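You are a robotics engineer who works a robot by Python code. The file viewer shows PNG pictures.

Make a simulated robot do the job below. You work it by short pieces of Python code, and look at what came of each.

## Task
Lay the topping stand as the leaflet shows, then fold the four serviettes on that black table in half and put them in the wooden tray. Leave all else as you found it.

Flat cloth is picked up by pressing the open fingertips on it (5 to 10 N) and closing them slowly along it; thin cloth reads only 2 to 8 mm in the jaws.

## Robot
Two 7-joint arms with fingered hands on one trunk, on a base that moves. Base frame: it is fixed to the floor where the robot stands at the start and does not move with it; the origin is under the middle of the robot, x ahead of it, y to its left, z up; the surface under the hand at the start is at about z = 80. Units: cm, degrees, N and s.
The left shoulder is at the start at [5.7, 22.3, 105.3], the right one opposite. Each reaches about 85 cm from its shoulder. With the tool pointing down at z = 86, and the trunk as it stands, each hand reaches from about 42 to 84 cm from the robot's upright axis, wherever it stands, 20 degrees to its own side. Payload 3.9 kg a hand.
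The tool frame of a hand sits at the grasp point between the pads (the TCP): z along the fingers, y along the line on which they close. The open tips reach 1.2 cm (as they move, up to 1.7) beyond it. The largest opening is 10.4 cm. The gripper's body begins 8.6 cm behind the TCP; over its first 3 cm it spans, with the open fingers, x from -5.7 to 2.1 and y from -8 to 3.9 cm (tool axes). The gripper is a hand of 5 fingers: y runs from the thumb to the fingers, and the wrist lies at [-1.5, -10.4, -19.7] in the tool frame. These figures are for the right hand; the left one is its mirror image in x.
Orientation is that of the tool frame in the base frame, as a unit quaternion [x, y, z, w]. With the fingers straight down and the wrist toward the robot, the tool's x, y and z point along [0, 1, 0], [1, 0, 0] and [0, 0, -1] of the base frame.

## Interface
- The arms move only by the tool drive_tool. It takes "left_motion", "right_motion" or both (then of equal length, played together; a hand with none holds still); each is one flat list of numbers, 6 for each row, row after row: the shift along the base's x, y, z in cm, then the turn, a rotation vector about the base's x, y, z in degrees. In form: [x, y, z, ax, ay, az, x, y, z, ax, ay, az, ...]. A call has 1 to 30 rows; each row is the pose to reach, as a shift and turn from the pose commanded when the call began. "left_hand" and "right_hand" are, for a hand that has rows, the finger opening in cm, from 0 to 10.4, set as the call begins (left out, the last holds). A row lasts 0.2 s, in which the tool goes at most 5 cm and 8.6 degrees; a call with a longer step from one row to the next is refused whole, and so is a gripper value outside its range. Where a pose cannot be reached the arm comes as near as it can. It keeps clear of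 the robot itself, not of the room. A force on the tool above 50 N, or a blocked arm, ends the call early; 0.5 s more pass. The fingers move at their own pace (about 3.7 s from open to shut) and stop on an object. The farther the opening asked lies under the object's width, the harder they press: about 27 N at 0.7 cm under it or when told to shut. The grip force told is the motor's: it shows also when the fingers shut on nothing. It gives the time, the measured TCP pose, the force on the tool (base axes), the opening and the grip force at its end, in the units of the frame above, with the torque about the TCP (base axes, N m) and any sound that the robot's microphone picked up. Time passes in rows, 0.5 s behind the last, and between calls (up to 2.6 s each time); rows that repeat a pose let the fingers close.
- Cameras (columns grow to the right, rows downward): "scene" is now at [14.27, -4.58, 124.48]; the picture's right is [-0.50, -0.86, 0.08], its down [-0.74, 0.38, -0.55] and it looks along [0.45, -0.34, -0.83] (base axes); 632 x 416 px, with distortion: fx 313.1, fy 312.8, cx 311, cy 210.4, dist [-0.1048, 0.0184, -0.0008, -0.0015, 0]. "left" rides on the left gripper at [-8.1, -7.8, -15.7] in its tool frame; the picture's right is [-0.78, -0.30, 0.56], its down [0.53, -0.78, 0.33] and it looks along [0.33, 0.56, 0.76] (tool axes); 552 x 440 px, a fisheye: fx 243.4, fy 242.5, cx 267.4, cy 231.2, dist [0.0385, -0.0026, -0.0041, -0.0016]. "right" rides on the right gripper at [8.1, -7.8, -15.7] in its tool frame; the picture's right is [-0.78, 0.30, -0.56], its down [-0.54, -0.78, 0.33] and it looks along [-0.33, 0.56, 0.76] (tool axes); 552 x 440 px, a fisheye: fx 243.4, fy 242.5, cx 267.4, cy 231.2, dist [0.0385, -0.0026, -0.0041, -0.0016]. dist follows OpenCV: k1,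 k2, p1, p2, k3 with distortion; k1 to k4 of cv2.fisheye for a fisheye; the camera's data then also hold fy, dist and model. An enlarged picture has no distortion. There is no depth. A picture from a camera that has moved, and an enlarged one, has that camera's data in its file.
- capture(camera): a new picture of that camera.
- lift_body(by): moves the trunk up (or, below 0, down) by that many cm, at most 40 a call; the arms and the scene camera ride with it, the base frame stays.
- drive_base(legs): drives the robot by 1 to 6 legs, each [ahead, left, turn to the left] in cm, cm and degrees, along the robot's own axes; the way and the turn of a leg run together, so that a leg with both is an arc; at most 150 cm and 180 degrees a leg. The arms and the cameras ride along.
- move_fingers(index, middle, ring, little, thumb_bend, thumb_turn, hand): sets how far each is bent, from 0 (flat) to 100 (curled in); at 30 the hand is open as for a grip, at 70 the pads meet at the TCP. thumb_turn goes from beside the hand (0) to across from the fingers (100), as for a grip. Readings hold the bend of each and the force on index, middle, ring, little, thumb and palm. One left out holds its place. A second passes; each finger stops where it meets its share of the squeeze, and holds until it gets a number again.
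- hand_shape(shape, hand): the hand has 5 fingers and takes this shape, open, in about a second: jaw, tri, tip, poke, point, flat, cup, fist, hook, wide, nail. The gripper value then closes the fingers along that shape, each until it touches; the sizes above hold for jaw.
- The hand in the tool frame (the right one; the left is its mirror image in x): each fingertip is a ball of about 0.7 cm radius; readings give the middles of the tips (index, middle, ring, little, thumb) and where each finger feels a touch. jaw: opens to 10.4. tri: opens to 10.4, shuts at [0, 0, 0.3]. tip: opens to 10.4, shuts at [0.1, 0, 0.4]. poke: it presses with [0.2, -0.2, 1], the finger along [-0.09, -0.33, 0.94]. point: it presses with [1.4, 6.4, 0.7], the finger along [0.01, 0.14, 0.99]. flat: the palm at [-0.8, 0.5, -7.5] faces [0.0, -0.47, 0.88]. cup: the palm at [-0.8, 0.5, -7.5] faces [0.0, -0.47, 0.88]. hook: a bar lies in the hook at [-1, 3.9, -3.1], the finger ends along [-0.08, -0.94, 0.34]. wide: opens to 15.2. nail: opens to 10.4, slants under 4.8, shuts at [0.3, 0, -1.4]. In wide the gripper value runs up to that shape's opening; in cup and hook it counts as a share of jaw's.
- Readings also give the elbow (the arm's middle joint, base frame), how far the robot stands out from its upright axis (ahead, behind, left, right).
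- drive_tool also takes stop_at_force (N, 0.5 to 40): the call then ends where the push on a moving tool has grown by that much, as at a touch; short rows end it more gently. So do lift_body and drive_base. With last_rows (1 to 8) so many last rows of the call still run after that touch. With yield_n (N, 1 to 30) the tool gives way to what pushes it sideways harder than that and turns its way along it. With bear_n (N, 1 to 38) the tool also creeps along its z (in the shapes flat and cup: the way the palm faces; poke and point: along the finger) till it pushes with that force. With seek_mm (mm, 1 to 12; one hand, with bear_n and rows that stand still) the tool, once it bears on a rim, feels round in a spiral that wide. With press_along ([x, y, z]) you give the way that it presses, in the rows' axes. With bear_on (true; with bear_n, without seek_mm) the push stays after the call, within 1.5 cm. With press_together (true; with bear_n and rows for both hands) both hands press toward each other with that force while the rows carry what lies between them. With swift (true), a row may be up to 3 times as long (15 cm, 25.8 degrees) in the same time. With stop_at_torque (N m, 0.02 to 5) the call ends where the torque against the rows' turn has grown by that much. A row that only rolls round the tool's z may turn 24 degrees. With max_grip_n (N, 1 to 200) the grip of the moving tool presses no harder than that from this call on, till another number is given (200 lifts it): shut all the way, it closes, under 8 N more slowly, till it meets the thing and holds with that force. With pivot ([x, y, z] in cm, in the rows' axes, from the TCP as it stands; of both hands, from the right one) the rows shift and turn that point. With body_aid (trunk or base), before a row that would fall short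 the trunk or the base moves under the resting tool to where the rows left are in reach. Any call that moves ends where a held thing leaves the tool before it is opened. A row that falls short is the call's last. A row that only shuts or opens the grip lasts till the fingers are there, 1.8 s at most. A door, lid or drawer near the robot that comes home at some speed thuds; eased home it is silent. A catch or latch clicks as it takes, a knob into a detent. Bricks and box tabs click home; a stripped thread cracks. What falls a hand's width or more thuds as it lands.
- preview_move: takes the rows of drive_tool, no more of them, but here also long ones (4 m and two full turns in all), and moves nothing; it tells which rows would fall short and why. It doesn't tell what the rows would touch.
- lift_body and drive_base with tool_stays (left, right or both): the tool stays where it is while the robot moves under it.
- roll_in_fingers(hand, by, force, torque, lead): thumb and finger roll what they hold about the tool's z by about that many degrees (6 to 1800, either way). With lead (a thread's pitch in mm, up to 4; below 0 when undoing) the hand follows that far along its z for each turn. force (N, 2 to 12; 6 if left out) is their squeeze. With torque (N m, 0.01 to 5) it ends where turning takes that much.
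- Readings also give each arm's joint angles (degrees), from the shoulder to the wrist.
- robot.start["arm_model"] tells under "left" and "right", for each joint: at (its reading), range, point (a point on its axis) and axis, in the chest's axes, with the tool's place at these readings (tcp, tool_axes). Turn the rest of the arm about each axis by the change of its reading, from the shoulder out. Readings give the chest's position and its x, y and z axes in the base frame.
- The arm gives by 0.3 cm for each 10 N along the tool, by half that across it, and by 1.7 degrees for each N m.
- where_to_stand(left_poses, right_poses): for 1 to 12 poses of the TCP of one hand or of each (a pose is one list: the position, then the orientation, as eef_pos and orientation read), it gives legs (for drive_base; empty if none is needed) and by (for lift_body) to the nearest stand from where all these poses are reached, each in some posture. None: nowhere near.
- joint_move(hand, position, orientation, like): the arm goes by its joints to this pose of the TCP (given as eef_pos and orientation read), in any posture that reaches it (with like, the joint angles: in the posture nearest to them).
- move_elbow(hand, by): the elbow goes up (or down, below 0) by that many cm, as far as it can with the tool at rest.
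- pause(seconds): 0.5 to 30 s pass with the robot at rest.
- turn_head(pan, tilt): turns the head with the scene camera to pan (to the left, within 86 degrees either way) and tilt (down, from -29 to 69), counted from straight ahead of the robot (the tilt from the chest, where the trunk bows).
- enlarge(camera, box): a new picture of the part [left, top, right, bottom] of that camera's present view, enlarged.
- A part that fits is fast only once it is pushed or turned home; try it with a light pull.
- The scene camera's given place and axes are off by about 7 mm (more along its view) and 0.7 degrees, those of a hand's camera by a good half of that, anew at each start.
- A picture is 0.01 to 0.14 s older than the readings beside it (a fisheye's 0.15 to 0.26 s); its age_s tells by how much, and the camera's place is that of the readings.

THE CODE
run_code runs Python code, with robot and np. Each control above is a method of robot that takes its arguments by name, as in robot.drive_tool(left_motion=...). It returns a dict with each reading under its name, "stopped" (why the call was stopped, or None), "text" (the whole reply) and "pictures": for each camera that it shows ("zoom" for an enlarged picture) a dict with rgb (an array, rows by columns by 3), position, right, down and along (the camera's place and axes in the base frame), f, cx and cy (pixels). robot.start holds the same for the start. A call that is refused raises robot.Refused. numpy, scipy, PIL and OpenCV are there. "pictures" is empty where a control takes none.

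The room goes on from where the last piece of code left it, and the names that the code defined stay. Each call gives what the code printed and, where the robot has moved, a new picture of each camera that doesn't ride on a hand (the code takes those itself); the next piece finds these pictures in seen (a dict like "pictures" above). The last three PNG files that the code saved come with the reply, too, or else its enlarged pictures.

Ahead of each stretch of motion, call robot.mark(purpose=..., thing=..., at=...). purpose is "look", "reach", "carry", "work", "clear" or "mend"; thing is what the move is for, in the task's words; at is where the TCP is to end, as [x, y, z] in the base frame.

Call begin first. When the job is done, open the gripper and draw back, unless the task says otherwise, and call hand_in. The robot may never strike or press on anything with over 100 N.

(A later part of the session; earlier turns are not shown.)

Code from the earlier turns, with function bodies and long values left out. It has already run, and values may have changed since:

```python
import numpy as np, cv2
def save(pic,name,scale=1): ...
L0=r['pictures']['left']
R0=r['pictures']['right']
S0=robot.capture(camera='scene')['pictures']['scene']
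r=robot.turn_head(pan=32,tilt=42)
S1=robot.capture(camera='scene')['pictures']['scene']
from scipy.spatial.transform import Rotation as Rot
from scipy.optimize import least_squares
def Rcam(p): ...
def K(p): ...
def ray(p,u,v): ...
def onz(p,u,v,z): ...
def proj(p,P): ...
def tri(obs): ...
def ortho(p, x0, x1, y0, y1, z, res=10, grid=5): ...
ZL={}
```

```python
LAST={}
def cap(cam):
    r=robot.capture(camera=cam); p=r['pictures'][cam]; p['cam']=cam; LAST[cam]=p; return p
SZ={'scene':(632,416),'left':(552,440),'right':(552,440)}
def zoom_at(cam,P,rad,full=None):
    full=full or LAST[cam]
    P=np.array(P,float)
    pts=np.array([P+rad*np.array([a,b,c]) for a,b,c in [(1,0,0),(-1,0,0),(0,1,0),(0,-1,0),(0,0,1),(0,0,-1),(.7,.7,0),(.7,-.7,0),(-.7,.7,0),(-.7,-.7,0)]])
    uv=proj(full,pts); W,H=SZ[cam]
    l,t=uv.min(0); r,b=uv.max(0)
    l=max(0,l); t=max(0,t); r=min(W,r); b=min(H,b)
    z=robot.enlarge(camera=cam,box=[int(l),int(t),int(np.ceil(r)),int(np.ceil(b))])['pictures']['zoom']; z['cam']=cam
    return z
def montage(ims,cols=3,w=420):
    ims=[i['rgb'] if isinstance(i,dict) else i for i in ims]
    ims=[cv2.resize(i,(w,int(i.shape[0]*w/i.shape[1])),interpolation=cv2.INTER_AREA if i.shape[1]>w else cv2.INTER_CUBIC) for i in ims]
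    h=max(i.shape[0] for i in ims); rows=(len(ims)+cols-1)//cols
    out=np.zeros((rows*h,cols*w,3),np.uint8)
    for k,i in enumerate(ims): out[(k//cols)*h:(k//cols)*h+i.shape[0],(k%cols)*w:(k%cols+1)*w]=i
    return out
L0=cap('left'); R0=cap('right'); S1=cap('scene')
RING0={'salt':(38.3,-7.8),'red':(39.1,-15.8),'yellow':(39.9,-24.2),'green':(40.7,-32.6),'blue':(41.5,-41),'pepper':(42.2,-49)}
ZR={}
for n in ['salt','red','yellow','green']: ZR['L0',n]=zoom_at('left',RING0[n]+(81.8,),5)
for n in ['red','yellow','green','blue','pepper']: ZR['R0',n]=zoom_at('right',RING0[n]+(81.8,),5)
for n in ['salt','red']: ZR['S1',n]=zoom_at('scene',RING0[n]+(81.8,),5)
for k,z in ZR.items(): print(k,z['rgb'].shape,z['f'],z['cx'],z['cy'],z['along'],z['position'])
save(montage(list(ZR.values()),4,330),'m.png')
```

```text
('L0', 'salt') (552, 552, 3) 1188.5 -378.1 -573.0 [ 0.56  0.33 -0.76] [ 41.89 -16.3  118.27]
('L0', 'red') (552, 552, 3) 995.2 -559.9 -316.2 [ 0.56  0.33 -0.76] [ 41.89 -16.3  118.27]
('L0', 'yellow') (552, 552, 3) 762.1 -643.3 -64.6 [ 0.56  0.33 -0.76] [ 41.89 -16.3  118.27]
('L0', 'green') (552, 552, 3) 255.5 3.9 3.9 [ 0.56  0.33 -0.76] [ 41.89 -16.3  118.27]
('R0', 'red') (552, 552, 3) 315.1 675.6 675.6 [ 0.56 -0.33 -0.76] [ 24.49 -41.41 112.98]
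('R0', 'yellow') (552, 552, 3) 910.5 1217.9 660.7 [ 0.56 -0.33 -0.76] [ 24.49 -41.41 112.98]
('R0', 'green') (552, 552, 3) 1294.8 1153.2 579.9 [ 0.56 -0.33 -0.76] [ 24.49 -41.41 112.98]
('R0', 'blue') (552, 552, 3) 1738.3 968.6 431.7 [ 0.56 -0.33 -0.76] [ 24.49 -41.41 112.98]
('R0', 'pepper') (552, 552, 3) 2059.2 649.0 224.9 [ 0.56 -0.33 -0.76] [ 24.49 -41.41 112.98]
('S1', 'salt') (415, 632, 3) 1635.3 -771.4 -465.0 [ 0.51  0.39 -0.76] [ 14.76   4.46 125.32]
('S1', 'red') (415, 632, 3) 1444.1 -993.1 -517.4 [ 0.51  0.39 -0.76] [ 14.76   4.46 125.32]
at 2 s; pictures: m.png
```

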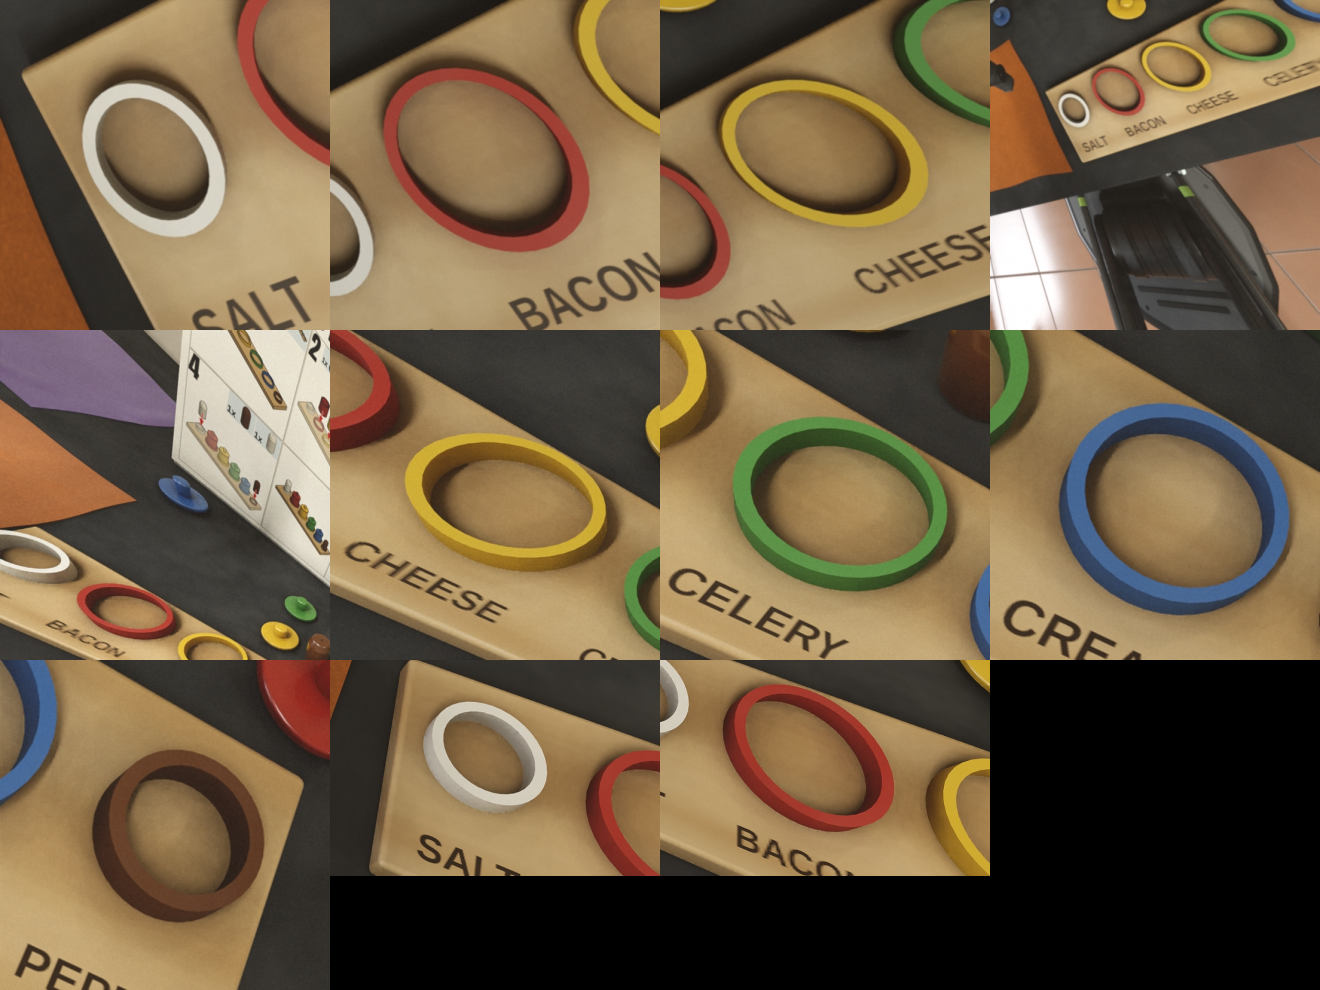

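```python
from scipy.ndimage import map_coordinates, gaussian_filter
from scipy.optimize import minimize
def rect(p,c,half,res=40):
    return ortho(p,c[0]-half,c[0]+half,c[1]-half,c[1]+half,c[2],res=res,grid=0)
def fit_ann(p,c,radii,search=1.5,res=40,arc=None,sig=1.2,show=True,scale_rng=(0.93,1.07)):
    """fit concentric circles (radii) at plane z=c[2]; returns centre, radii, picture"""
    c=np.array(c,float); half=max(radii)+search+0.6
    im=rect(p,c,half,res); f=np.sqrt(im.astype(float)+4)
    gx=np.stack([gaussian_filter(f[...,k],sig,order=(0,1)) for k in range(3)],-1)
    gy=np.stack([gaussian_filter(f[...,k],sig,order=(1,0)) for k in range(3)],-1)
    th=np.linspace(0,2*np.pi,120,endpoint=False)
    if arc is not None: th=np.radians(np.linspace(arc[0],arc[1],90))
    dx,dy=np.cos(th),np.sin(th)   # base directions
    def score(cx,cy,rs,order=1):
        s=0
        for r in rs:
            row=(c[0]+half-(cx+r*dx))*res; col=(c[1]+half-(cy+r*dy))*res
            g=0
            for k in range(3):
                g=g+(map_coordinates(gy[...,k],[row,col],order=order)*dx+map_coordinates(gx[...,k],[row,col],order=order)*dy)**2
            s+=np.mean(np.minimum(np.sqrt(g),1.5)**0.5)
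        return s/len(rs)
    # coarse: vectorised
    G=np.arange(-search,search+1e-6,0.05); CX,CY=np.meshgrid(G,G,indexing='ij'); best=[]
    for sc in np.arange(scale_rng[0],scale_rng[1]+1e-6,0.02):
        tot=0
        for r in radii:
            row=np.clip(np.round((half-(CX[...,None]+sc*r*dx))*res).astype(int),0,im.shape[0]-1); col=np.clip(np.round((half-(CY[...,None]+sc*r*dy))*res).astype(int),0,im.shape[1]-1)
            g=np.sqrt(((gy[row,col]*dx[:,None]+gx[row,col]*dy[:,None])**2).sum(-1))
            tot=tot+(np.minimum(g,1.5)**0.5).mean(-1)
        i=np.unravel_index(np.argmax(tot),tot.shape); best.append((tot[i],CX[i],CY[i],sc))
    b=max(best)
    x0=np.array([c[0]+b[1],c[1]+b[2]]+[r*b[3] for r in radii])
    o=minimize(lambda x:-score(x[0],x[1],x[2:]),x0,method='Nelder-Mead',options=dict(initial_simplex=np.vstack([x0,x0+0.03*np.eye(len(x0))]),xatol=1e-3,fatol=1e-5))
    x=o.x; im=im.copy()
    for r in x[2:]:
        for t in th[::2]:
            cv2.circle(im,(int(round((c[1]+half-x[1]-r*np.sin(t))*res)),int(round((c[0]+half-x[0]-r*np.cos(t))*res))),1,(255,0,255),-1)
    return np.array([x[0],x[1],c[2]]),x[2:],im,-o.fun
FR={}; ims=[]
for k,z in ZR.items():
    rad=(1.95,2.45) if k[1] in('salt','pepper') else (2.9,3.4)
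    C,rs,im,s=fit_ann(z,RING0[k[1]]+(81.8,),rad,scale_rng=(0.89,1.11)); FR[k]=(C,rs); ims.append(im); print(k,C,rs,round(s,2))
save(montage(ims,4,330),'m.png')
```

```text
('L0', 'salt') [37.84 -7.85 81.8 ] [2.01 2.53] 1.2
('L0', 'red') [ 38.53 -15.98  81.8 ] [2.96 3.46] 1.02
('L0', 'yellow') [ 39.29 -24.88  81.8 ] [2.96 3.47] 1.06
('L0', 'green') [ 40.07 -33.77  81.8 ] [2.95 3.48] 0.79
('R0', 'red') [ 39.41 -14.57  81.8 ] [2.98 3.49] 0.87
('R0', 'yellow') [ 40.12 -23.56  81.8 ] [2.97 3.48] 1.03
('R0', 'green') [ 40.82 -32.51  81.8 ] [2.96 3.46] 0.99
('R0', 'blue') [ 41.52 -41.38  81.8 ] [2.94 3.44] 1.1
('R0', 'pepper') [ 42.15 -49.43  81.8 ] [2.  2.5] 0.87
('S1', 'salt') [38.61 -7.76 81.8 ] [1.93 2.43] 1.13
('S1', 'red') [ 39.3  -15.55  81.8 ] [2.85 3.33] 1.0
at 2 s; pictures: m.png
```

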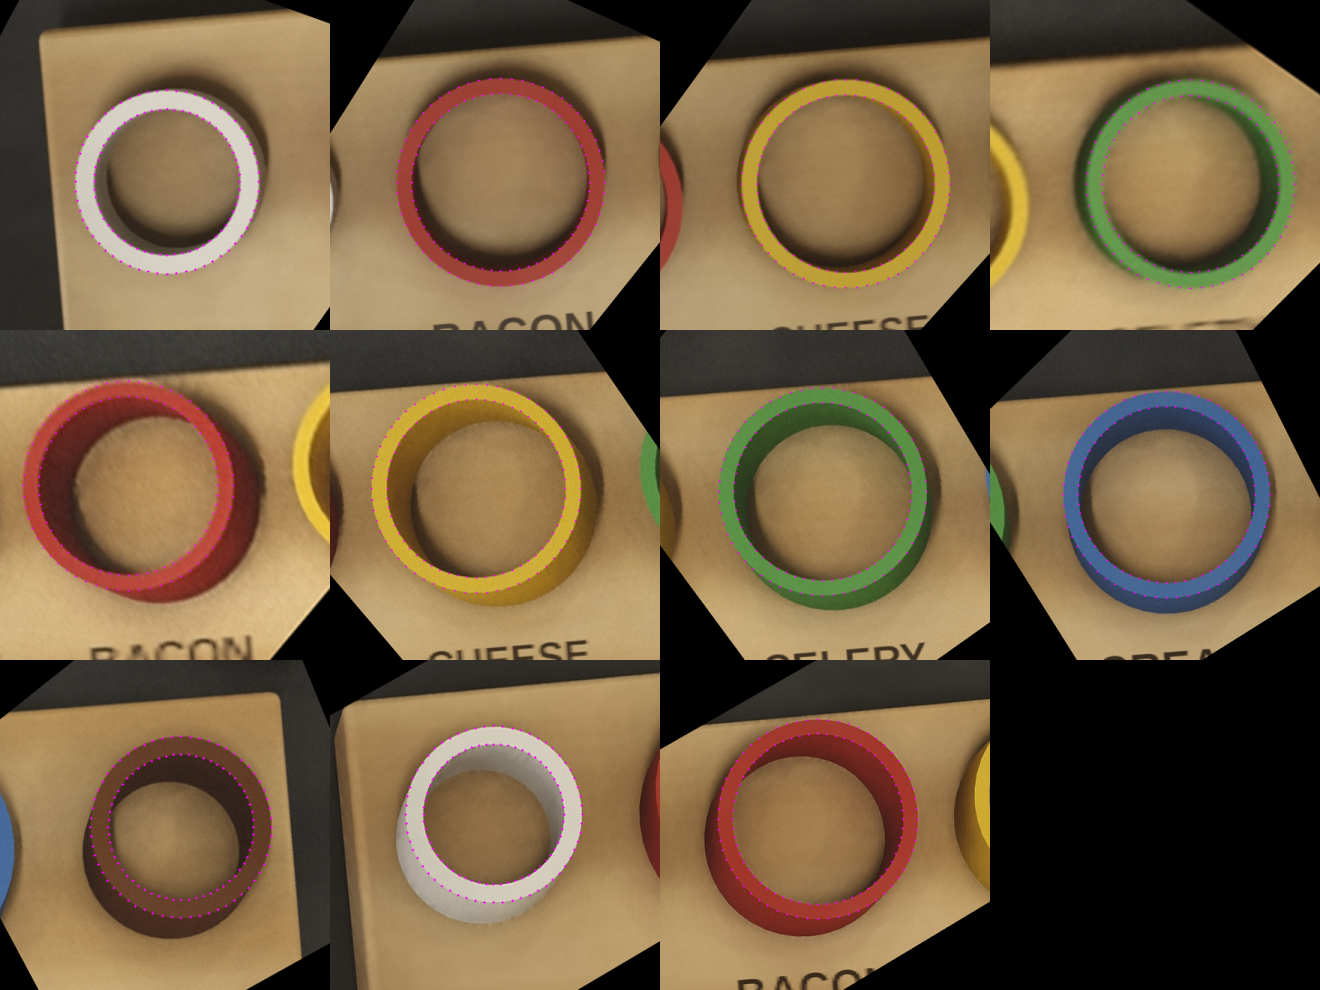

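```python
Z={}
OB0={'cup_blue':(34.0,37.8,85.7),'cup_red':(42,41.5,85.7),'cup_yellow':(78.5,43.5,85.7),'cup_green':(54.5,-42,85.7),
     'lid_blue':(63.5,-0.3,80.8),'lid_green':(59.8,-24,80.8),'lid_yellow':(50.8,-25.8,80.8),'lid_red':(51,-51.8,80.8),'pepper':(50.5,-32.4,83),'salt':(60,-56,83)}
for n in ['cup_blue','cup_red','cup_yellow']: Z['S1',n]=zoom_at('scene',np.array(OB0[n])-[0,0,2.5],6.5)
Z['S1','lid_blue']=zoom_at('scene',OB0['lid_blue'],4.5)
for n in ['cup_blue','cup_red','cup_green']: Z['L0',n]=zoom_at('left',np.array(OB0[n])-[0,0,2.5],6.5)
for n in ['lid_blue','lid_green','lid_yellow']: Z['L0',n]=zoom_at('left',OB0[n],4.5)
Z['L0','pepper']=zoom_at('left',OB0['pepper'],5.5)
Z['R0','cup_green']=zoom_at('right',np.array(OB0['cup_green'])-[0,0,2.5],6.5)
for n in ['lid_blue','lid_green','lid_yellow','lid_red']: Z['R0',n]=zoom_at('right',OB0[n],4.5)
for n in ['pepper','salt']: Z['R0',n]=zoom_at('right',OB0[n],5.5)
# serviettes from here
Z['S1','orange']=robot.enlarge(camera='scene',box=[260,170,490,380])['pictures']['zoom']
Z['S1','purple']=robot.enlarge(camera='scene',box=[285,90,460,205])['pictures']['zoom']
robot.mark(purpose='look',thing='the topping stand and the green cup',at=[32.3,-49.5,97.3])
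r=robot.turn_head(pan=-36,tilt=48)
S2=cap('scene')
for n in RING0: ZR['S2',n]=zoom_at('scene',RING0[n]+(82.5,),5)
Z['S2','cup_green']=zoom_at('scene',np.array(OB0['cup_green'])-[0,0,2.5],6.5)
for n in ['lid_blue','lid_green','lid_yellow','lid_red']: Z['S2',n]=zoom_at('scene',OB0[n],4.5)
for n in ['pepper','salt']: Z['S2',n]=zoom_at('scene',OB0[n],5.5)
ks=[k for k in Z]
print(ks)
save(montage([Z[k] for k in ks if k[0][0]=='S'],4,330),'m.png')
save(montage([Z[k] for k in ks if k[0][0]!='S'],4,330),'m2.png')
```

```text
[('S1', 'cup_blue'), ('S1', 'cup_red'), ('S1', 'cup_yellow'), ('S1', 'lid_blue'), ('L0', 'cup_blue'), ('L0', 'cup_red'), ('L0', 'cup_green'), ('L0', 'lid_blue'), ('L0', 'lid_green'), ('L0', 'lid_yellow'), ('L0', 'pepper'), ('R0', 'cup_green'), ('R0', 'lid_blue'), ('R0', 'lid_green'), ('R0', 'lid_yellow'), ('R0', 'lid_red'), ('R0', 'pepper'), ('R0', 'salt'), ('S1', 'orange'), ('S1', 'purple'), ('S2', 'cup_green'), ('S2', 'lid_blue'), ('S2', 'lid_green'), ('S2', 'lid_yellow'), ('S2', 'lid_red'), ('S2', 'pepper'), ('S2', 'salt')]
at 4 s; pictures: scene, m.png, m2.png
```

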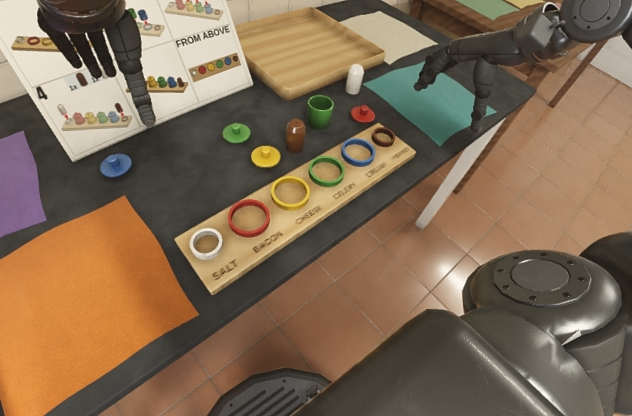

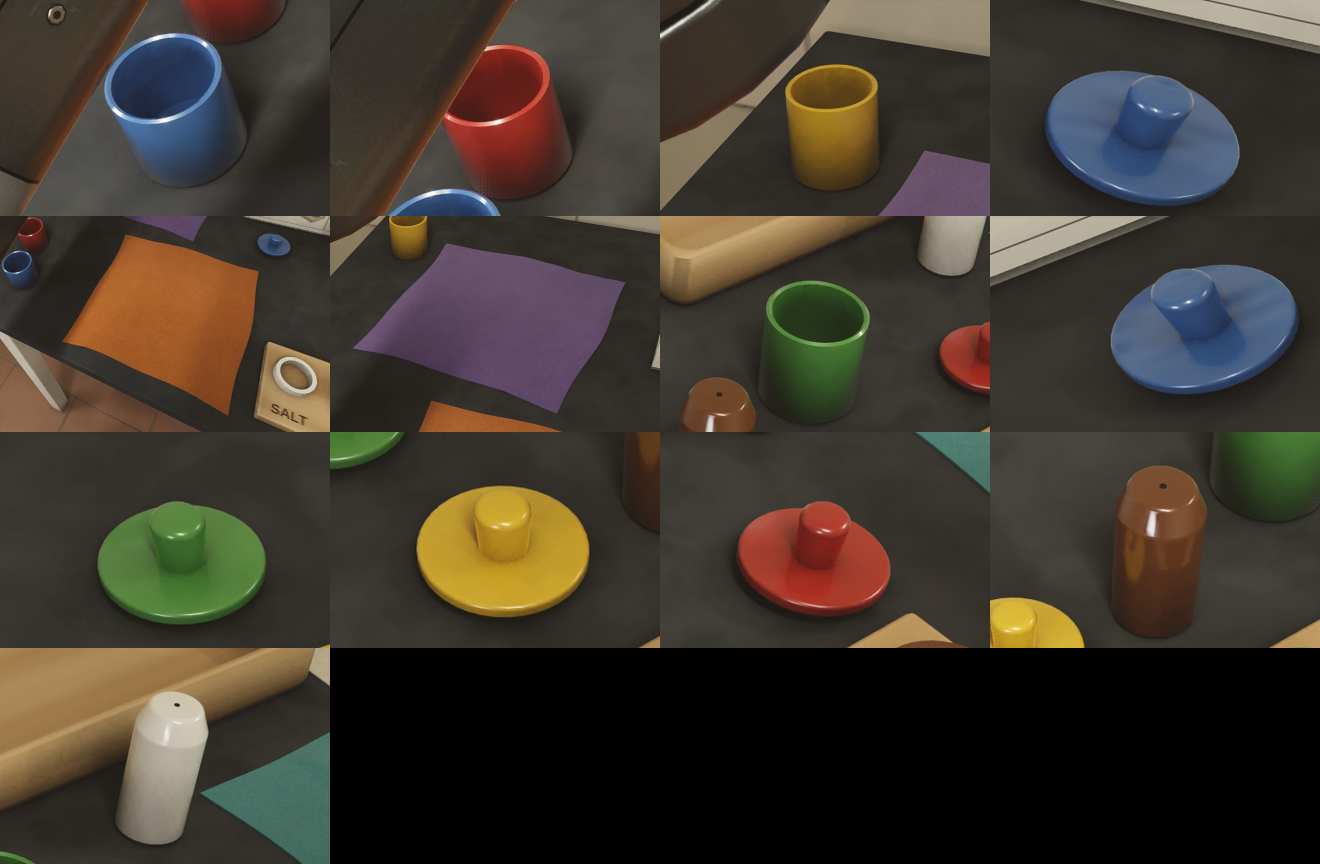

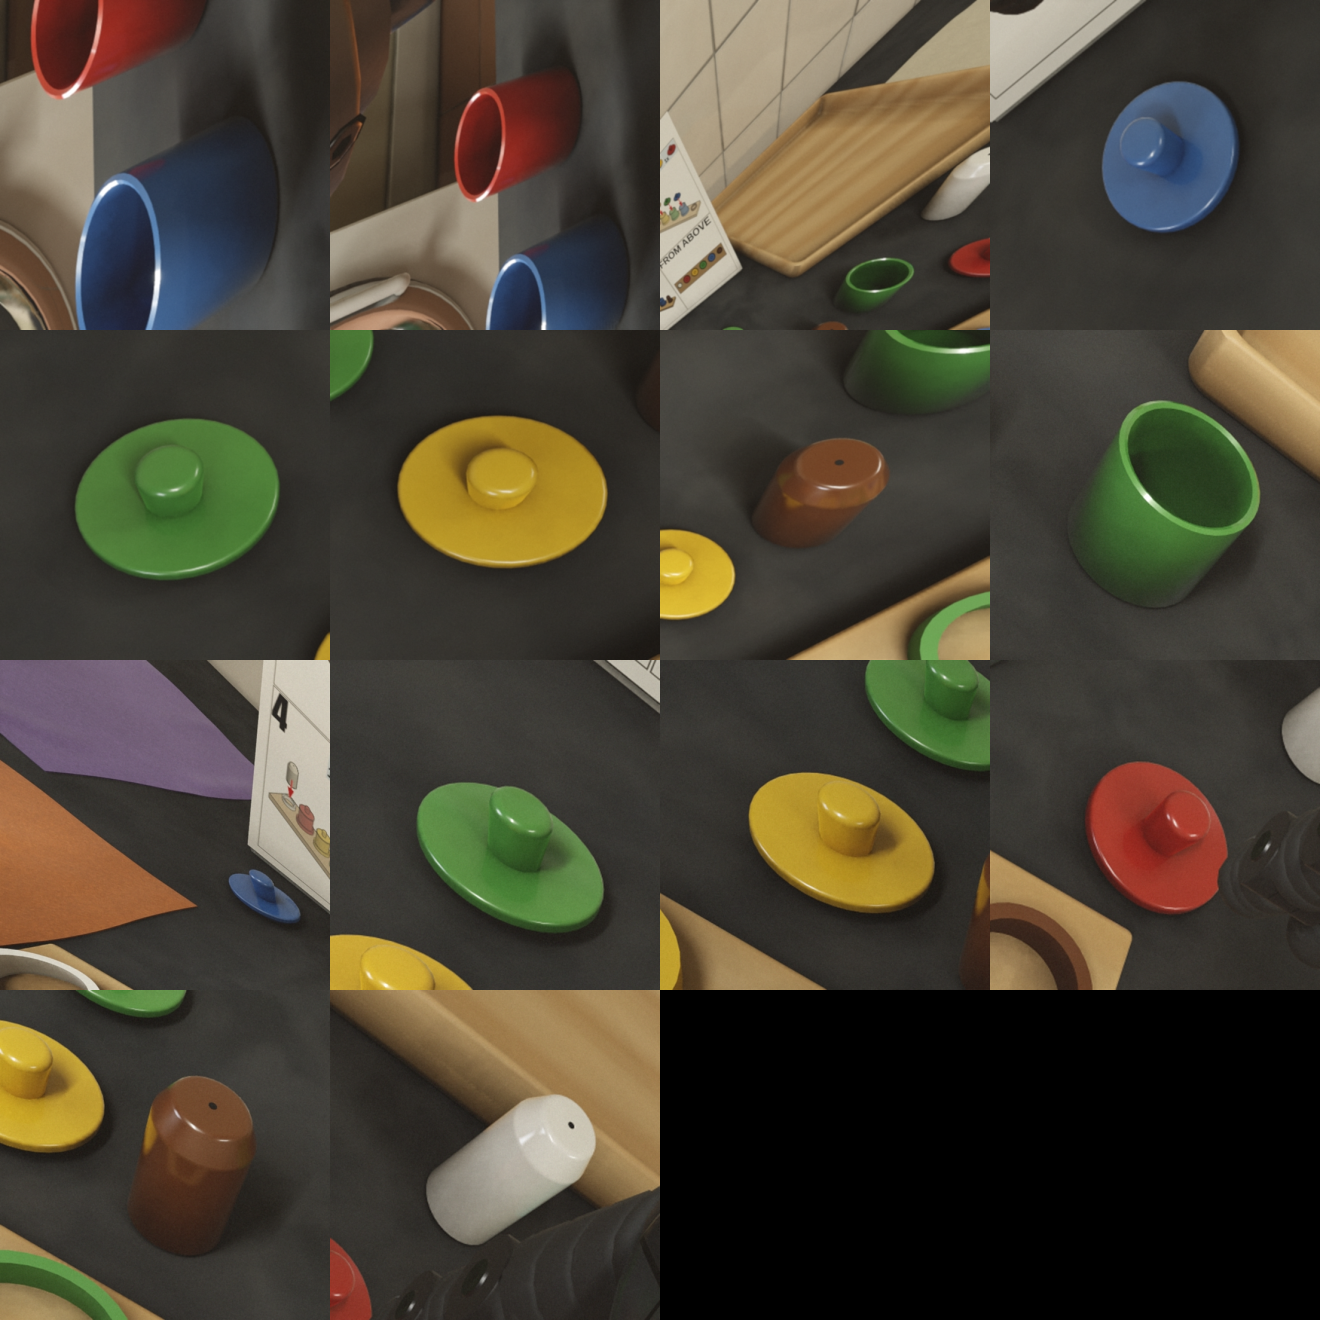

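```python
OBS=[]  # (pic, landmark, cam-frame ray, mean-radius/range or None, weight)
def add_obs(p,name,C,r=None,w=1.0):
    o=np.array(p['position'],float); d=np.array(C)-o; rng=np.linalg.norm(d)
    OBS.append(dict(cam=p['cam'],o=o,R=Rcam(p),name=name,d=np.linalg.solve(Rcam(p),d/rng),s=None if r is None else r/rng,w=w))
ims=[]
for k,z in ZR.items():
    if k[0]=='S2':
        rad=(1.95,2.45) if k[1] in('salt','pepper') else (2.9,3.4)
        C,rs,im,s=fit_ann(z,RING0[k[1]]+(82.5,),rad,scale_rng=(0.91,1.05)); FR[k]=(C,rs); ims.append(im); print(k,C,rs,round(s,2))
    add_obs(z,'ring_'+k[1],FR[k][0],FR[k][1].mean(),0.5 if z['f']<400 else 1)
FC={}
for k,z in Z.items():
    if k[1].startswith('cup'):
        C,rs,im,s=fit_ann(z,np.array(OB0[k[1]])+[0,0,0.3],(2.35,2.65),search=2.5,scale_rng=(0.93,1.07)); FC[k]=(C,rs); ims.append(im); print(k,C,rs,round(s,2))
save(montage(ims,5,260),'m.png')
def darkspot(p,u,v,w=8):
    g=p['rgb'].astype(float).sum(-1); u=int(u); v=int(v)
    sub=gaussian_filter(g,1)[v-w:v+w+1,u-w:u+w+1]; m=np.maximum(0,(np.median(sub)+sub.min())/2-sub)
    vv,uu=np.mgrid[v-w:v+w+1,u-w:u+w+1]; return (uu*m).sum()/m.sum(),(vv*m).sum()/m.sum()
s=632/330; t=552/330
H={('S2','pepper'):((1163-990)*s,(486-432)*s),('S2','salt'):(177*s,(705-648)*s),('L0','pepper'):((839-660)*t,(462-330)*t),('R0','pepper'):(213*t,(1106-990)*t),('R0','salt'):((571-330)*t,(1125-990)*t)}
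for k,(u,v) in H.items():
    uv=darkspot(Z[k],u,v); print(k,(u,v),uv); add_obs(Z[k],'top_'+k[1],onz(Z[k],*uv,87))
```

```text
('S2', 'salt') [38.59 -8.51 82.5 ] [1.9  2.39] 1.12
('S2', 'red') [ 39.24 -16.15  82.5 ] [2.79 3.26] 0.97
('S2', 'yellow') [ 39.98 -24.54  82.5 ] [2.79 3.26] 1.04
('S2', 'green') [ 40.7  -32.88  82.5 ] [2.79 3.26] 0.98
('S2', 'blue') [ 41.43 -41.23  82.5 ] [2.78 3.25] 1.11
('S2', 'pepper') [ 42.09 -48.82  82.5 ] [1.89 2.36] 0.97
('S1', 'cup_blue') [33.57 36.61 86.  ] [2.3  2.58] 1.2
('S1', 'cup_red') [41.4  40.31 86.  ] [2.28 2.57] 0.87
('S1', 'cup_yellow') [76.82 42.08 86.  ] [2.27 2.58] 1.07
('L0', 'cup_blue') [34.44 36.8  86.  ] [2.35 2.69] 0.81
('L0', 'cup_red') [42.56 40.69 86.  ] [2.35 2.69] 1.02
('L0', 'cup_green') [ 54.09 -41.57  86.  ] [2.34 2.69] 0.91
('R0', 'cup_green') [ 53.27 -41.88  86.  ] [2.32 2.62] 1.15
('S2', 'cup_green') [ 53.11 -40.23  86.  ] [2.27 2.55] 1.18
('S2', 'pepper') (331.3212121212121, 103.41818181818181) (np.float64(331.0214126616049), np.float64(103.53141460102978))
('S2', 'salt') (338.98181818181814, 109.16363636363636) (np.float64(338.67969868582253), np.float64(109.00081944538327))
('L0', 'pepper') (299.4181818181818, 220.79999999999998) (np.float64(299.389887541781), np.float64(221.27634621345635))
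('R0', 'pepper') (356.29090909090905, 194.03636363636363) (np.float64(355.4366259190966), np.float64(193.7882363408589))
('R0', 'salt') (403.1272727272727, 225.8181818181818) (np.float64(403.21864900919456), np.float64(225.97923590728476))
at 4 s; pictures: m.png
```

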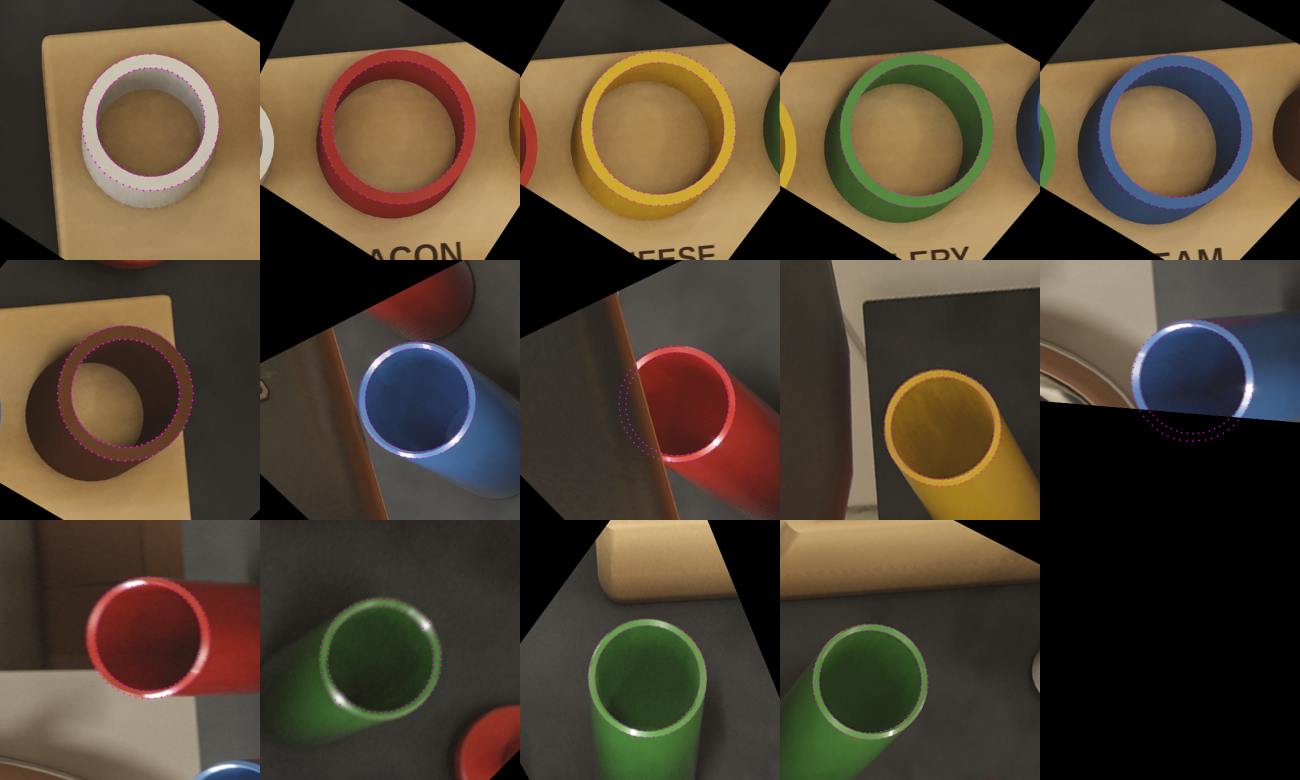

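```python
for k,(C,rs) in FC.items(): add_obs(Z[k],k[1],C,rs.mean(),0.4 if k in[('S1','cup_red'),('L0','cup_blue'),('L0','cup_green')] else 1)
CAL={c:np.zeros(6) for c in ('scene','left','right')}
def rclass(n):
    if n in('ring_salt','ring_pepper'): return 'ringS'
    return n.split('_')[0]
def zclass(n):
    return {'ring':'ring','cup':'cup','top':'top','lid':'lid','knob':'knob'}.get(n.split('_')[0])
def bundle(verbose=True,extra=None):
    global LM,RAD
    names=sorted({o['name'] for o in OBS}); rc=sorted({rclass(o['name']) for o in OBS if o['s'] is not None})
    X0=[]
    zz={'ring':82.7,'cup':86,'top':87,'lid':81,'knob':82.5}
    for n in names:
        if 'LM' in globals() and n in LM: X0.append(LM[n]); continue
        o=[o for o in OBS if o['name']==n][0]; d=o['R']@o['d']; X0.append(o['o']+d*(zz.get(n.split('_')[0],82)-o['o'][2])/d[2])
    x0=np.concatenate([CAL['scene'],CAL['left'],CAL['right'],np.ravel(X0),np.full(len(rc),2.5)])
    ci={'scene':0,'left':6,'right':12}
    def res(x,full=False):
        P=x[18:18+3*len(names)].reshape(-1,3); rr=dict(zip(rc,x[18+3*len(names):])); out=[]; info=[]
        Rc={c:Rot.from_rotvec(np.radians(x[i+3:i+6])).as_matrix() for c,i in ci.items()}
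        for o in OBS:
            i=ci[o['cam']]; pos=o['o']+o['R']@x[i:i+3]; R=o['R']@Rc[o['cam']]
            v=np.linalg.solve(R,P[names.index(o['name'])]-pos); rng=np.linalg.norm(v)
            e=(v/rng-o['d'])*rng; out+=list(e/0.05*o['w'])
            es=0
            if o['s'] is not None:
                es=o['s']*rng-rr[rclass(o['name'])]; out.append(es/0.015*o['w'])
            info.append((o['cam'],o['name'],np.linalg.norm(e),es))
        for c,i in ci.items():
            sp=np.array([0.45,0.45,0.9]) if c=='scene' else np.array([0.25,0.25,0.35]); sr=0.45 if c=='scene' else 0.27
            out+=list(x[i:i+3]/sp)+list(x[i+3:i+6]/sr)
        for zc in {zclass(n) for n in names}-{None}:
            zs=np.array([P[j,2] for j,n in enumerate(names) if zclass(n)==zc and n not in('ring_salt','ring_pepper')])
            out+=list((zs-zs.mean())/0.02)
        if 'ring_salt' in names: out.append((P[names.index('ring_salt'),2]-P[names.index('ring_pepper'),2])/0.02)
        if extra: out+=list(extra(dict(zip(names,P)),x))
        return (np.array(out),info) if full else np.array(out)
    o=least_squares(res,x0,loss='soft_l1',f_scale=2); x=o.x
    cov=np.linalg.inv(o.jac.T@o.jac); sd=np.sqrt(np.diag(cov))
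    for c,i in ci.items(): CAL[c]=x[i:i+6]
    LM=dict(zip(names,x[18:18+3*len(names)].reshape(-1,3))); RAD=dict(zip(rc,x[18+3*len(names):]))
    if verbose:
        for c,i in ci.items(): print(c,CAL[c],'sd',sd[i:i+6])
        for j,n in enumerate(names): print(n,LM[n],'sd',sd[18+3*j:21+3*j])
        print(RAD); info=res(x,True)[1]
        print('rms',np.sqrt(np.mean([i[2]**2 for i in info])),'worst',[(a,b,round(c,2),round(d,3)) for a,b,c,d in sorted(info,key=lambda i:-i[2])[:6]])
def cal(p):
    q=dict(p); R=Rcam(p); x=CAL[p['cam']]
    q['position']=np.array(p['position'])+R@x[:3]; R2=R@Rot.from_rotvec(np.radians(x[3:])).as_matrix()
    q['right'],q['down'],q['along']=R2.T; return q
bundle()
```

```text
scene [ 0.4  -0.03 -1.34  0.13  0.27  0.06] sd [0.19 0.2  0.17 0.14 0.2  0.13]
left [ 0.29  0.06  0.03 -0.12  0.12 -0.12] sd [0.17 0.19 0.22 0.2  0.18 0.15]
right [ 0.07 -0.04 -0.1   0.1   0.3  -0.29] sd [0.2  0.19 0.24 0.23 0.2  0.18]
cup_blue [34.09 36.83 85.54] sd [0.16 0.27 0.33]
cup_green [ 54.06 -41.98  85.54] sd [0.31 0.25 0.33]
cup_red [42.26 40.66 85.54] sd [0.21 0.32 0.33]
cup_yellow [79.22 42.46 85.54] sd [0.43 0.4  0.33]
ring_blue [ 40.72 -41.52  83.58] sd [0.24 0.24 0.33]
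ring_green [ 40.   -33.11  83.58] sd [0.22 0.2  0.33]
ring_pepper [ 41.36 -49.16  83.6 ] sd [0.26 0.28 0.34]
ring_red [ 38.53 -16.26  83.58] sd [0.19 0.13 0.33]
ring_salt [37.86 -8.58 83.6 ] sd [0.18 0.11 0.34]
ring_yellow [ 39.26 -24.69  83.58] sd [0.2  0.16 0.33]
top_pepper [ 49.97 -32.97  86.95] sd [0.27 0.21 0.32]
top_salt [ 59.67 -56.76  86.95] sd [0.38 0.35 0.33]
{'cup': np.float64(2.5285114966442155), 'ring': np.float64(3.0385290140735806), 'ringS': np.float64(2.1425551663256925)}
rms 0.012125993548313674 worst [('left', 'cup_green', np.float64(0.03), np.float64(0.006)), ('right', 'ring_red', np.float64(0.03), np.float64(0.013)), ('left', 'ring_green', np.float64(0.02), np.float64(0.002)), ('left', 'cup_blue', np.float64(0.02), np.float64(0.005)), ('scene', 'cup_red', np.float64(0.01), np.float64(-0.011)), ('scene', 'ring_green', np.float64(0.01), np.float64(-0.002))]
at 4 s; pictures: none, as the robot has not moved
```

```python
def circ(C,r,n=72):
    t=np.linspace(0,2*np.pi,n,endpoint=False); return np.array(C)+np.stack([r*np.cos(t),r*np.sin(t),0*t],1)
def overlay(p,circles,scale=1.5,pts=None):
    q=cal(p); im=cv2.resize(p['rgb'],None,fx=scale,fy=scale,interpolation=cv2.INTER_CUBIC)
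    for C,r in circles:
        for u,v in proj(q,circ(C,r)): cv2.circle(im,(int(round((u+.5)*scale-.5)),int(round((v+.5)*scale-.5))),1,(255,0,255),-1)
    if pts is not None:
        for u,v in proj(q,pts): cv2.circle(im,(int(round((u+.5)*scale-.5)),int(round((v+.5)*scale-.5))),3,(0,255,255),1)
    return im
for nm,obs in [('orange far right',[(S0,307/2,369/2),(S1,945/2,451/2),(L0,586/2,577/2)]),('orange near right',[(S0,435/2,613/2),(S1,880/2,735/2),(L0,724/2,861/2)]),
   ('stand far left',[(S0,398/2,463/2),(S1,960/2,592/2),(L0,685/2,714/2)]),('stand fr',[(S0,816/2,258/2),(R0,500/2,455/2)]),('leaflet bl',[(S0,213/2,297/2),(S1,918/2,340/2),(L0,493/2,492/2),(R0,184/2,48/2)]),('leaflet br',[(S0,569/2,167/2),(L0,815/2,233/2),(R0,466/2,203/2)])]:
    S0['cam']='scene'; print(nm,tri([(cal(p),u-.25,v-.25) for p,u,v in obs]))
c=LM['cup_green']; zt=80.0
ims=[overlay(Z[k,'cup_green'],[(c,2.67),([c[0],c[1],zt],2.67)],1.2) for k in('R0','S2')]
c=LM['cup_blue']; ims.append(overlay(Z['S1','cup_blue'],[(c,2.67),([c[0],c[1],zt],2.67)],1.2))
c=LM['ring_blue']; ims.append(overlay(ZR['R0','blue'],[(c,2.8),(c-[0,0,1.2],2.8),(c-[0,0,1.2],3.27)],1.2))
c=LM['ring_pepper']; ims.append(overlay(ZR['R0','pepper'],[(c,1.9),(c-[0,0,1.2],1.9),(c-[0,0,1.2],2.37)],1.2))
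c=LM['top_pepper']; ims.append(overlay(Z['R0','pepper'],[(c,1.2),(c-[0,0,1.0],1.7),([c[0],c[1],zt],1.7)],1.2))
save(montage(ims,3,600),'m.png')
```

```text
orange far right (array([55.91, -0.68, 80.31]), [0.07, 0.06, 0.04])
orange near right (array([29.69, -2.87, 80.52]), [0.03, 0.05, 0.02])
stand far left (array([41.81, -4.75, 81.88]), [0.04, 0.06, 0.06])
stand fr (array([ 45.59, -51.8 ,  82.55]), [0.1, 0.1])
leaflet bl (array([68.77,  5.29, 80.81]), [0.1, 0.08, 0.19, 0.04])
leaflet br (array([ 72.76, -36.25,  80.78]), [0.1, 0.1, 0.03])
at 4 s; pictures: m.png
```

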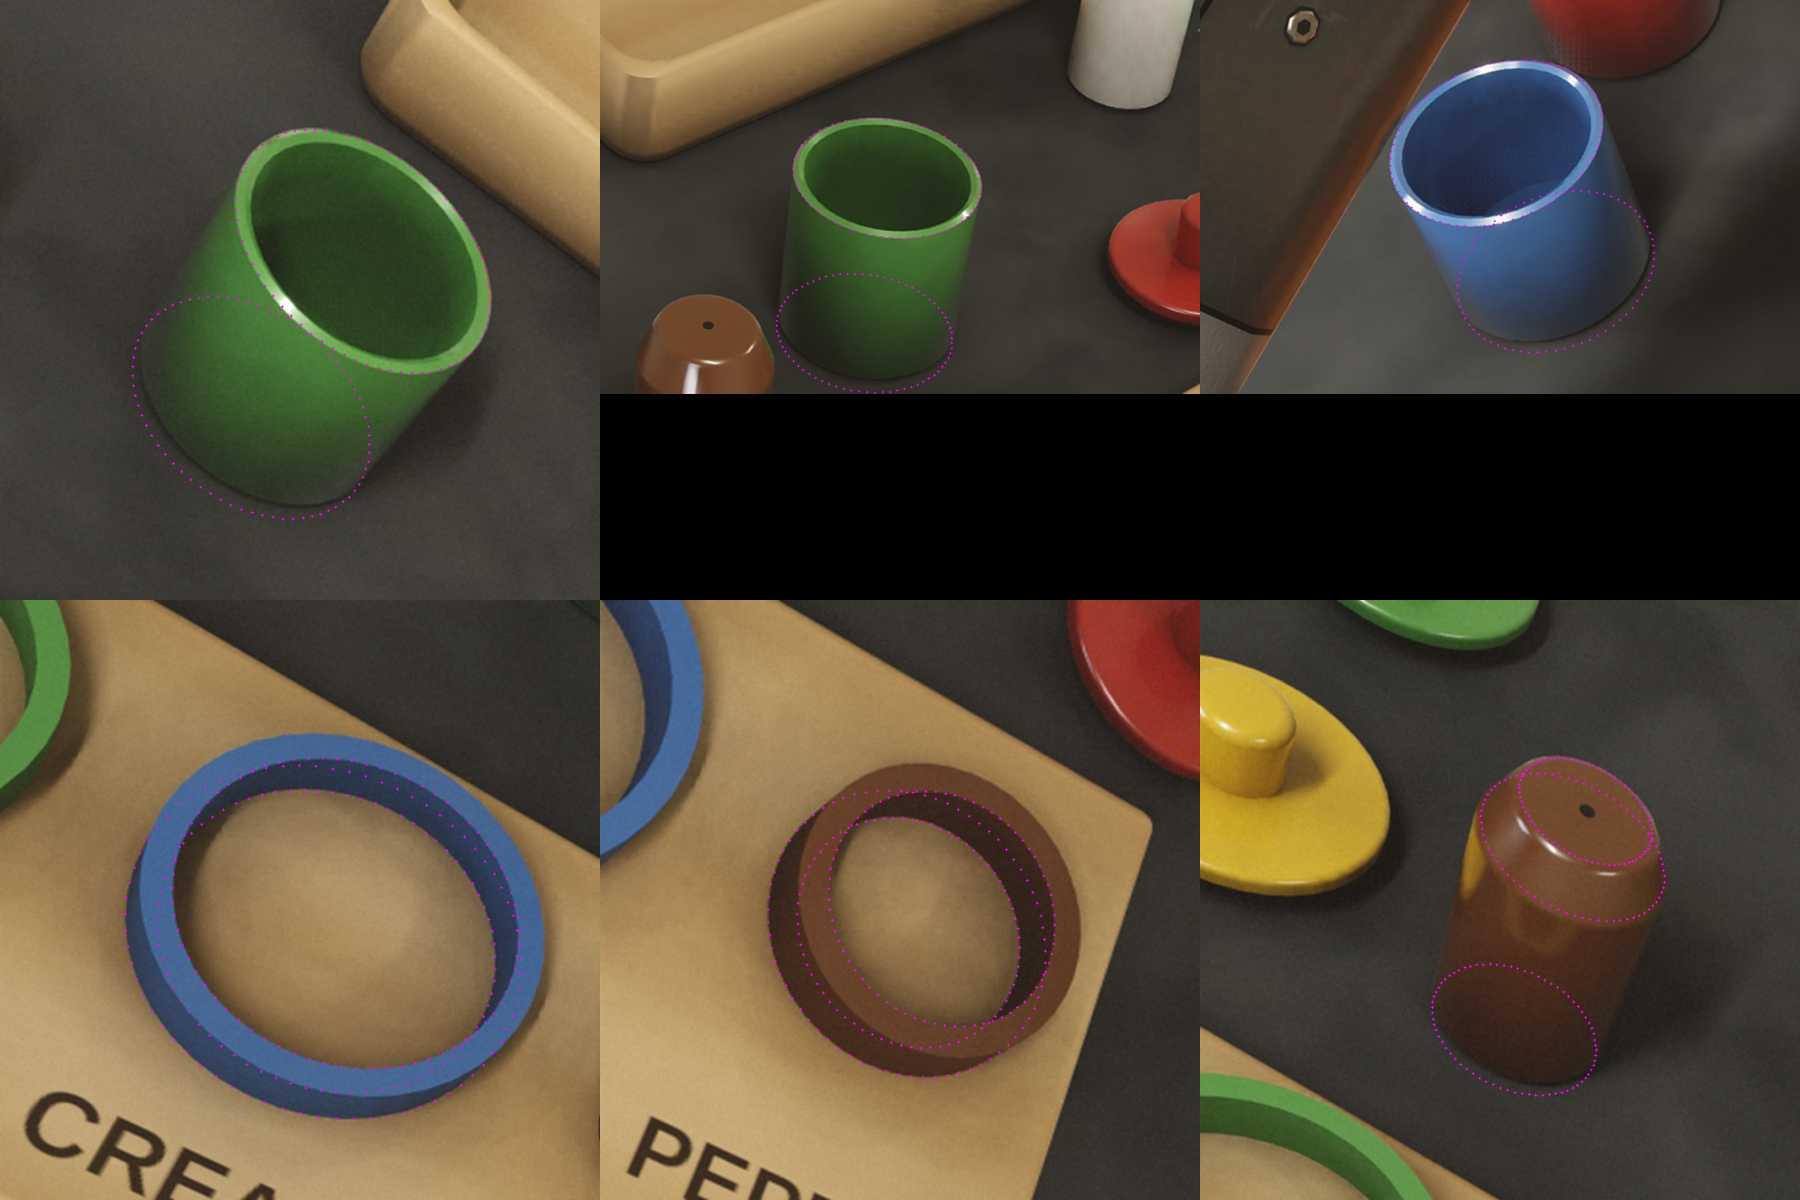

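```python
R_DOWN=np.array([[0,1,0],[1,0,0],[0,0,-1.]])
def Rtool(yaw=0,pitch=0,roll=0):
    # yaw about base z; pitch>0 leans the fingers forward (away from wrist); roll about the heading
    return Rot.from_euler('z',yaw,degrees=True).as_matrix()@Rot.from_euler('x',roll,degrees=True).as_matrix()@Rot.from_euler('y',-pitch,degrees=True).as_matrix()@R_DOWN
def pose(p,yaw=0,pitch=0,roll=0): return list(map(float,p))+list(map(float,Rot.from_matrix(Rtool(yaw,pitch,roll)).as_quat()))
def wts(hand,poses):
    r=robot.where_to_stand(**{hand+'_poses':poses}); return r.get('legs'),r.get('by')
r=robot.where_to_stand(left_poses=[pose([79.2,42.5,84],15)]); print(r)
for nm,h,p in [('gcup','right',[54,-42,84]),('gring','right',[40,-33.1,86]),('rcup','left',[42.3,40.7,84]),('bcup','left',[34.1,36.8,84]),('ycup','left',[79.2,42.5,84]),('rring','left',[38.5,-16.3,86]),('yring','left',[39.3,-24.7,86]),('bring','left',[40.7,-41.5,86])]:
    print(nm,[(y,wts(h,[pose(p,y)])) for y in(-70,-45,-20,0,20)])
```

```text
{'stopped': None, 'text': 'legs: [[15.0, 7.5, 0.0]]\nby: 0.0', 'legs': [[15.0, 7.5, 0.0]], 'by': 0.0, 'pictures': {}}
gcup [(-70, ([], 0.0)), (-45, ([], 0.0)), (-20, ([], 0.0)), (0, ([], 0.0)), (20, ([], 0.0))]
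gring [(-70, ([], 0.0)), (-45, ([], 0.0)), (-20, ([], 0.0)), (0, ([], 0.0)), (20, ([], 0.0))]
rcup [(-70, ([], 0.0)), (-45, ([], 0.0)), (-20, ([], 0.0)), (0, ([], 0.0)), (20, ([], 0.0))]
bcup [(-70, ([], 0.0)), (-45, ([], 0.0)), (-20, ([], 0.0)), (0, ([], 0.0)), (20, ([], 10.0))]
ycup [(-70, ([[22.5, 7.5, 0.0], [0.0, 0.0, -15.0]], 10.0)), (-45, ([[15.0, 7.5, 0.0], [0.0, 0.0, -30.0]], 0.0)), (-20, ([[15.0, 7.5, 0.0], [0.0, 0.0, -15.0]], 0.0)), (0, ([[15.0, 7.5, 0.0]], 0.0)), (20, ([[15.0, 7.5, 0.0]], 0.0))]
rring [(-70, ([], 0.0)), (-45, ([], 0.0)), (-20, ([], 0.0)), (0, ([], 0.0)), (20, ([], 0.0))]
yring [(-70, ([], 0.0)), (-45, ([], 0.0)), (-20, ([], 0.0)), (0, ([[0.0, -7.5, 0.0]], 0.0)), (20, ([[0.0, -7.5, 0.0]], 0.0))]
bring [(-70, ([[0.0, -15.0, 0.0]], 0.0)), (-45, ([[0.0, -15.0, 0.0]], 0.0)), (-20, ([[0.0, -15.0, 0.0]], 0.0)), (0, ([[0.0, -22.5, 0.0]], 0.0)), (20, ([[0.0, -22.5, 0.0]], 0.0))]
at 4 s; pictures: scene
```

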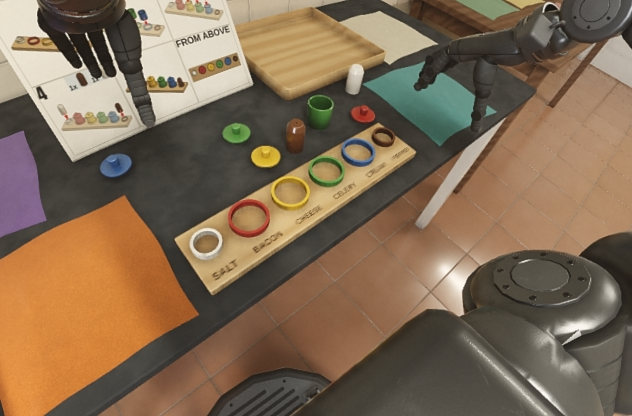

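```python
from scipy.spatial.transform import Slerp
ST={}
def upd(r):
    for k,v in r.items():
        if k not in('pictures','text'): ST[k]=v
    return r
upd(r if 'left_eef_pos' in r else robot.start)
def cur(h): return np.array(ST[h+'_eef_pos'],float),Rot.from_quat(ST[h+'_orientation']).as_matrix()
def ypr(R):
    e=Rot.from_matrix(R@R_DOWN.T).as_euler('ZXY',degrees=True); return np.array([e[0],-e[2],e[1]])
def show(h,r=None):
    hs=[h] if isinstance(h,str) else h
    print('t',ST.get('clock'),'stopped:',ST.get('stopped'),'base',ST.get('robot x, y, heading'),'chest',ST.get('chest position'))
    for h in hs:
        p,R=cur(h); print(' ',h,p,'ypr',ypr(R),'F',ST[h+'_contact_force'],'w',ST[h+'_width'],'grip',ST[h+'_grasp_force'],'ff',ST[h+'_finger forces'],'q',ST[h+'_joint angles'])
    if r is not None:
        known=('left_','right_','clock','trunk travel','robot x','stands out','chest ','head pan')
        ex=[l for l in r['text'].split('\n') if not l.startswith(known)]
        if ex: print('  >>',ex)
def dense(pts,blend):
    pts=[np.array(p,float) for p in pts]; out=[pts[0]]
    for i in range(1,len(pts)-1):
        a,b,c=pts[i-1],pts[i],pts[i+1]; la=np.linalg.norm(b-a); lc=np.linalg.norm(c-b)
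        bl=blend[i-1] if hasattr(blend,'__len__') else blend
        ra=min(bl,la*(1 if i==1 else .5)); rc=min(bl,lc*(1 if i==len(pts)-2 else .5))
        A=b+(a-b)/max(la,1e-9)*ra; C=b+(c-b)/max(lc,1e-9)*rc
        for t in np.linspace(0,1,15): out.append((1-t)**2*A+2*t*(1-t)*b+t*t*C)
    out.append(pts[-1]); return np.array(out)
def prof(n,ramp=3):
    k=np.arange(n)+.5; v=np.minimum(1,np.minimum(k/ramp,(n-k)/ramp)); s=np.cumsum(v); return s/s[-1]
def plan(h,vias,R1=None,blend=6,v=4.0,w=7.0,span=(0,1),n=None,start=None):
    p0,R0_=start or cur(h); D=dense([p0]+list(vias),blend)
    s=np.concatenate([[0],np.cumsum(np.linalg.norm(np.diff(D,axis=0),axis=1))]); L=s[-1]
    rv=np.zeros(3) if R1 is None else Rot.from_matrix(R1@R0_.T).as_rotvec(degrees=True)
    for m in ([n] if n else range(2,200)):
        u=prof(m,min(3,m/2)); P=np.stack([np.interp(u*L,s,D[:,k]) for k in range(3)],1)-p0
        f=np.clip((u-span[0])/(span[1]-span[0]),0,1); rows=np.hstack([P,f[:,None]*rv])
        d=np.diff(np.vstack([np.zeros(6),rows]),axis=0)
        if np.linalg.norm(d[:,:3],axis=1).max()<=v and np.linalg.norm(d[:,3:],axis=1).max()<=w: break
    return rows
def flat(rows): return [round(float(x),3) for x in np.ravel(rows)]
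def prev(h,rows):
    r=robot.preview_move(**{h+'_motion':flat(rows)}); print('preview',h,len(rows),r['text'][:600]); return r
def go(h,rows,grip=None,quiet=False,**kw):
    a={h+'_motion':flat(rows)}
    if grip is not None: a[h+'_hand']=grip
    r=upd(robot.drive_tool(**a,**kw))
    if not quiet: show(h,r)
    return r
r=upd(robot.hand_shape(shape='tri',hand='right')) if False else None
c=LM['cup_green']
rows=plan('right',[[c[0]-3,c[1]-1,95],[c[0],c[1],90]],Rtool(5)); print(rows); prev('right',rows)
```

```text
[[ 0.56  0.2  -0.07 -0.   -0.    0.12]
 [ 2.25  0.79 -0.28 -0.02 -0.    0.48]
 [ 5.07  1.77 -0.63 -0.03 -0.    1.07]
 [ 8.44  2.95 -1.05 -0.06 -0.    1.79]
 [11.82  4.13 -1.48 -0.08 -0.    2.5 ]
 [15.17  5.3  -2.06 -0.1  -0.    3.21]
 [18.28  6.37 -3.51 -0.13 -0.01  3.93]
 [20.44  7.11 -5.44 -0.15 -0.01  4.52]
 [21.5   7.47 -6.85 -0.16 -0.01  4.88]
 [21.82  7.57 -7.35 -0.16 -0.01  5.  ]]
preview right 10 every row is in reach
right fingertips at the last pose, as now bent (base frame): [[59.7, -40.8, 89.8], [60.0, -42.4, 89.7], [60.1, -44.1, 90.1], [60.1, -45.6, 92.0], [48.1, -42.4, 89.9]]
at 4 s; pictures: scene
```

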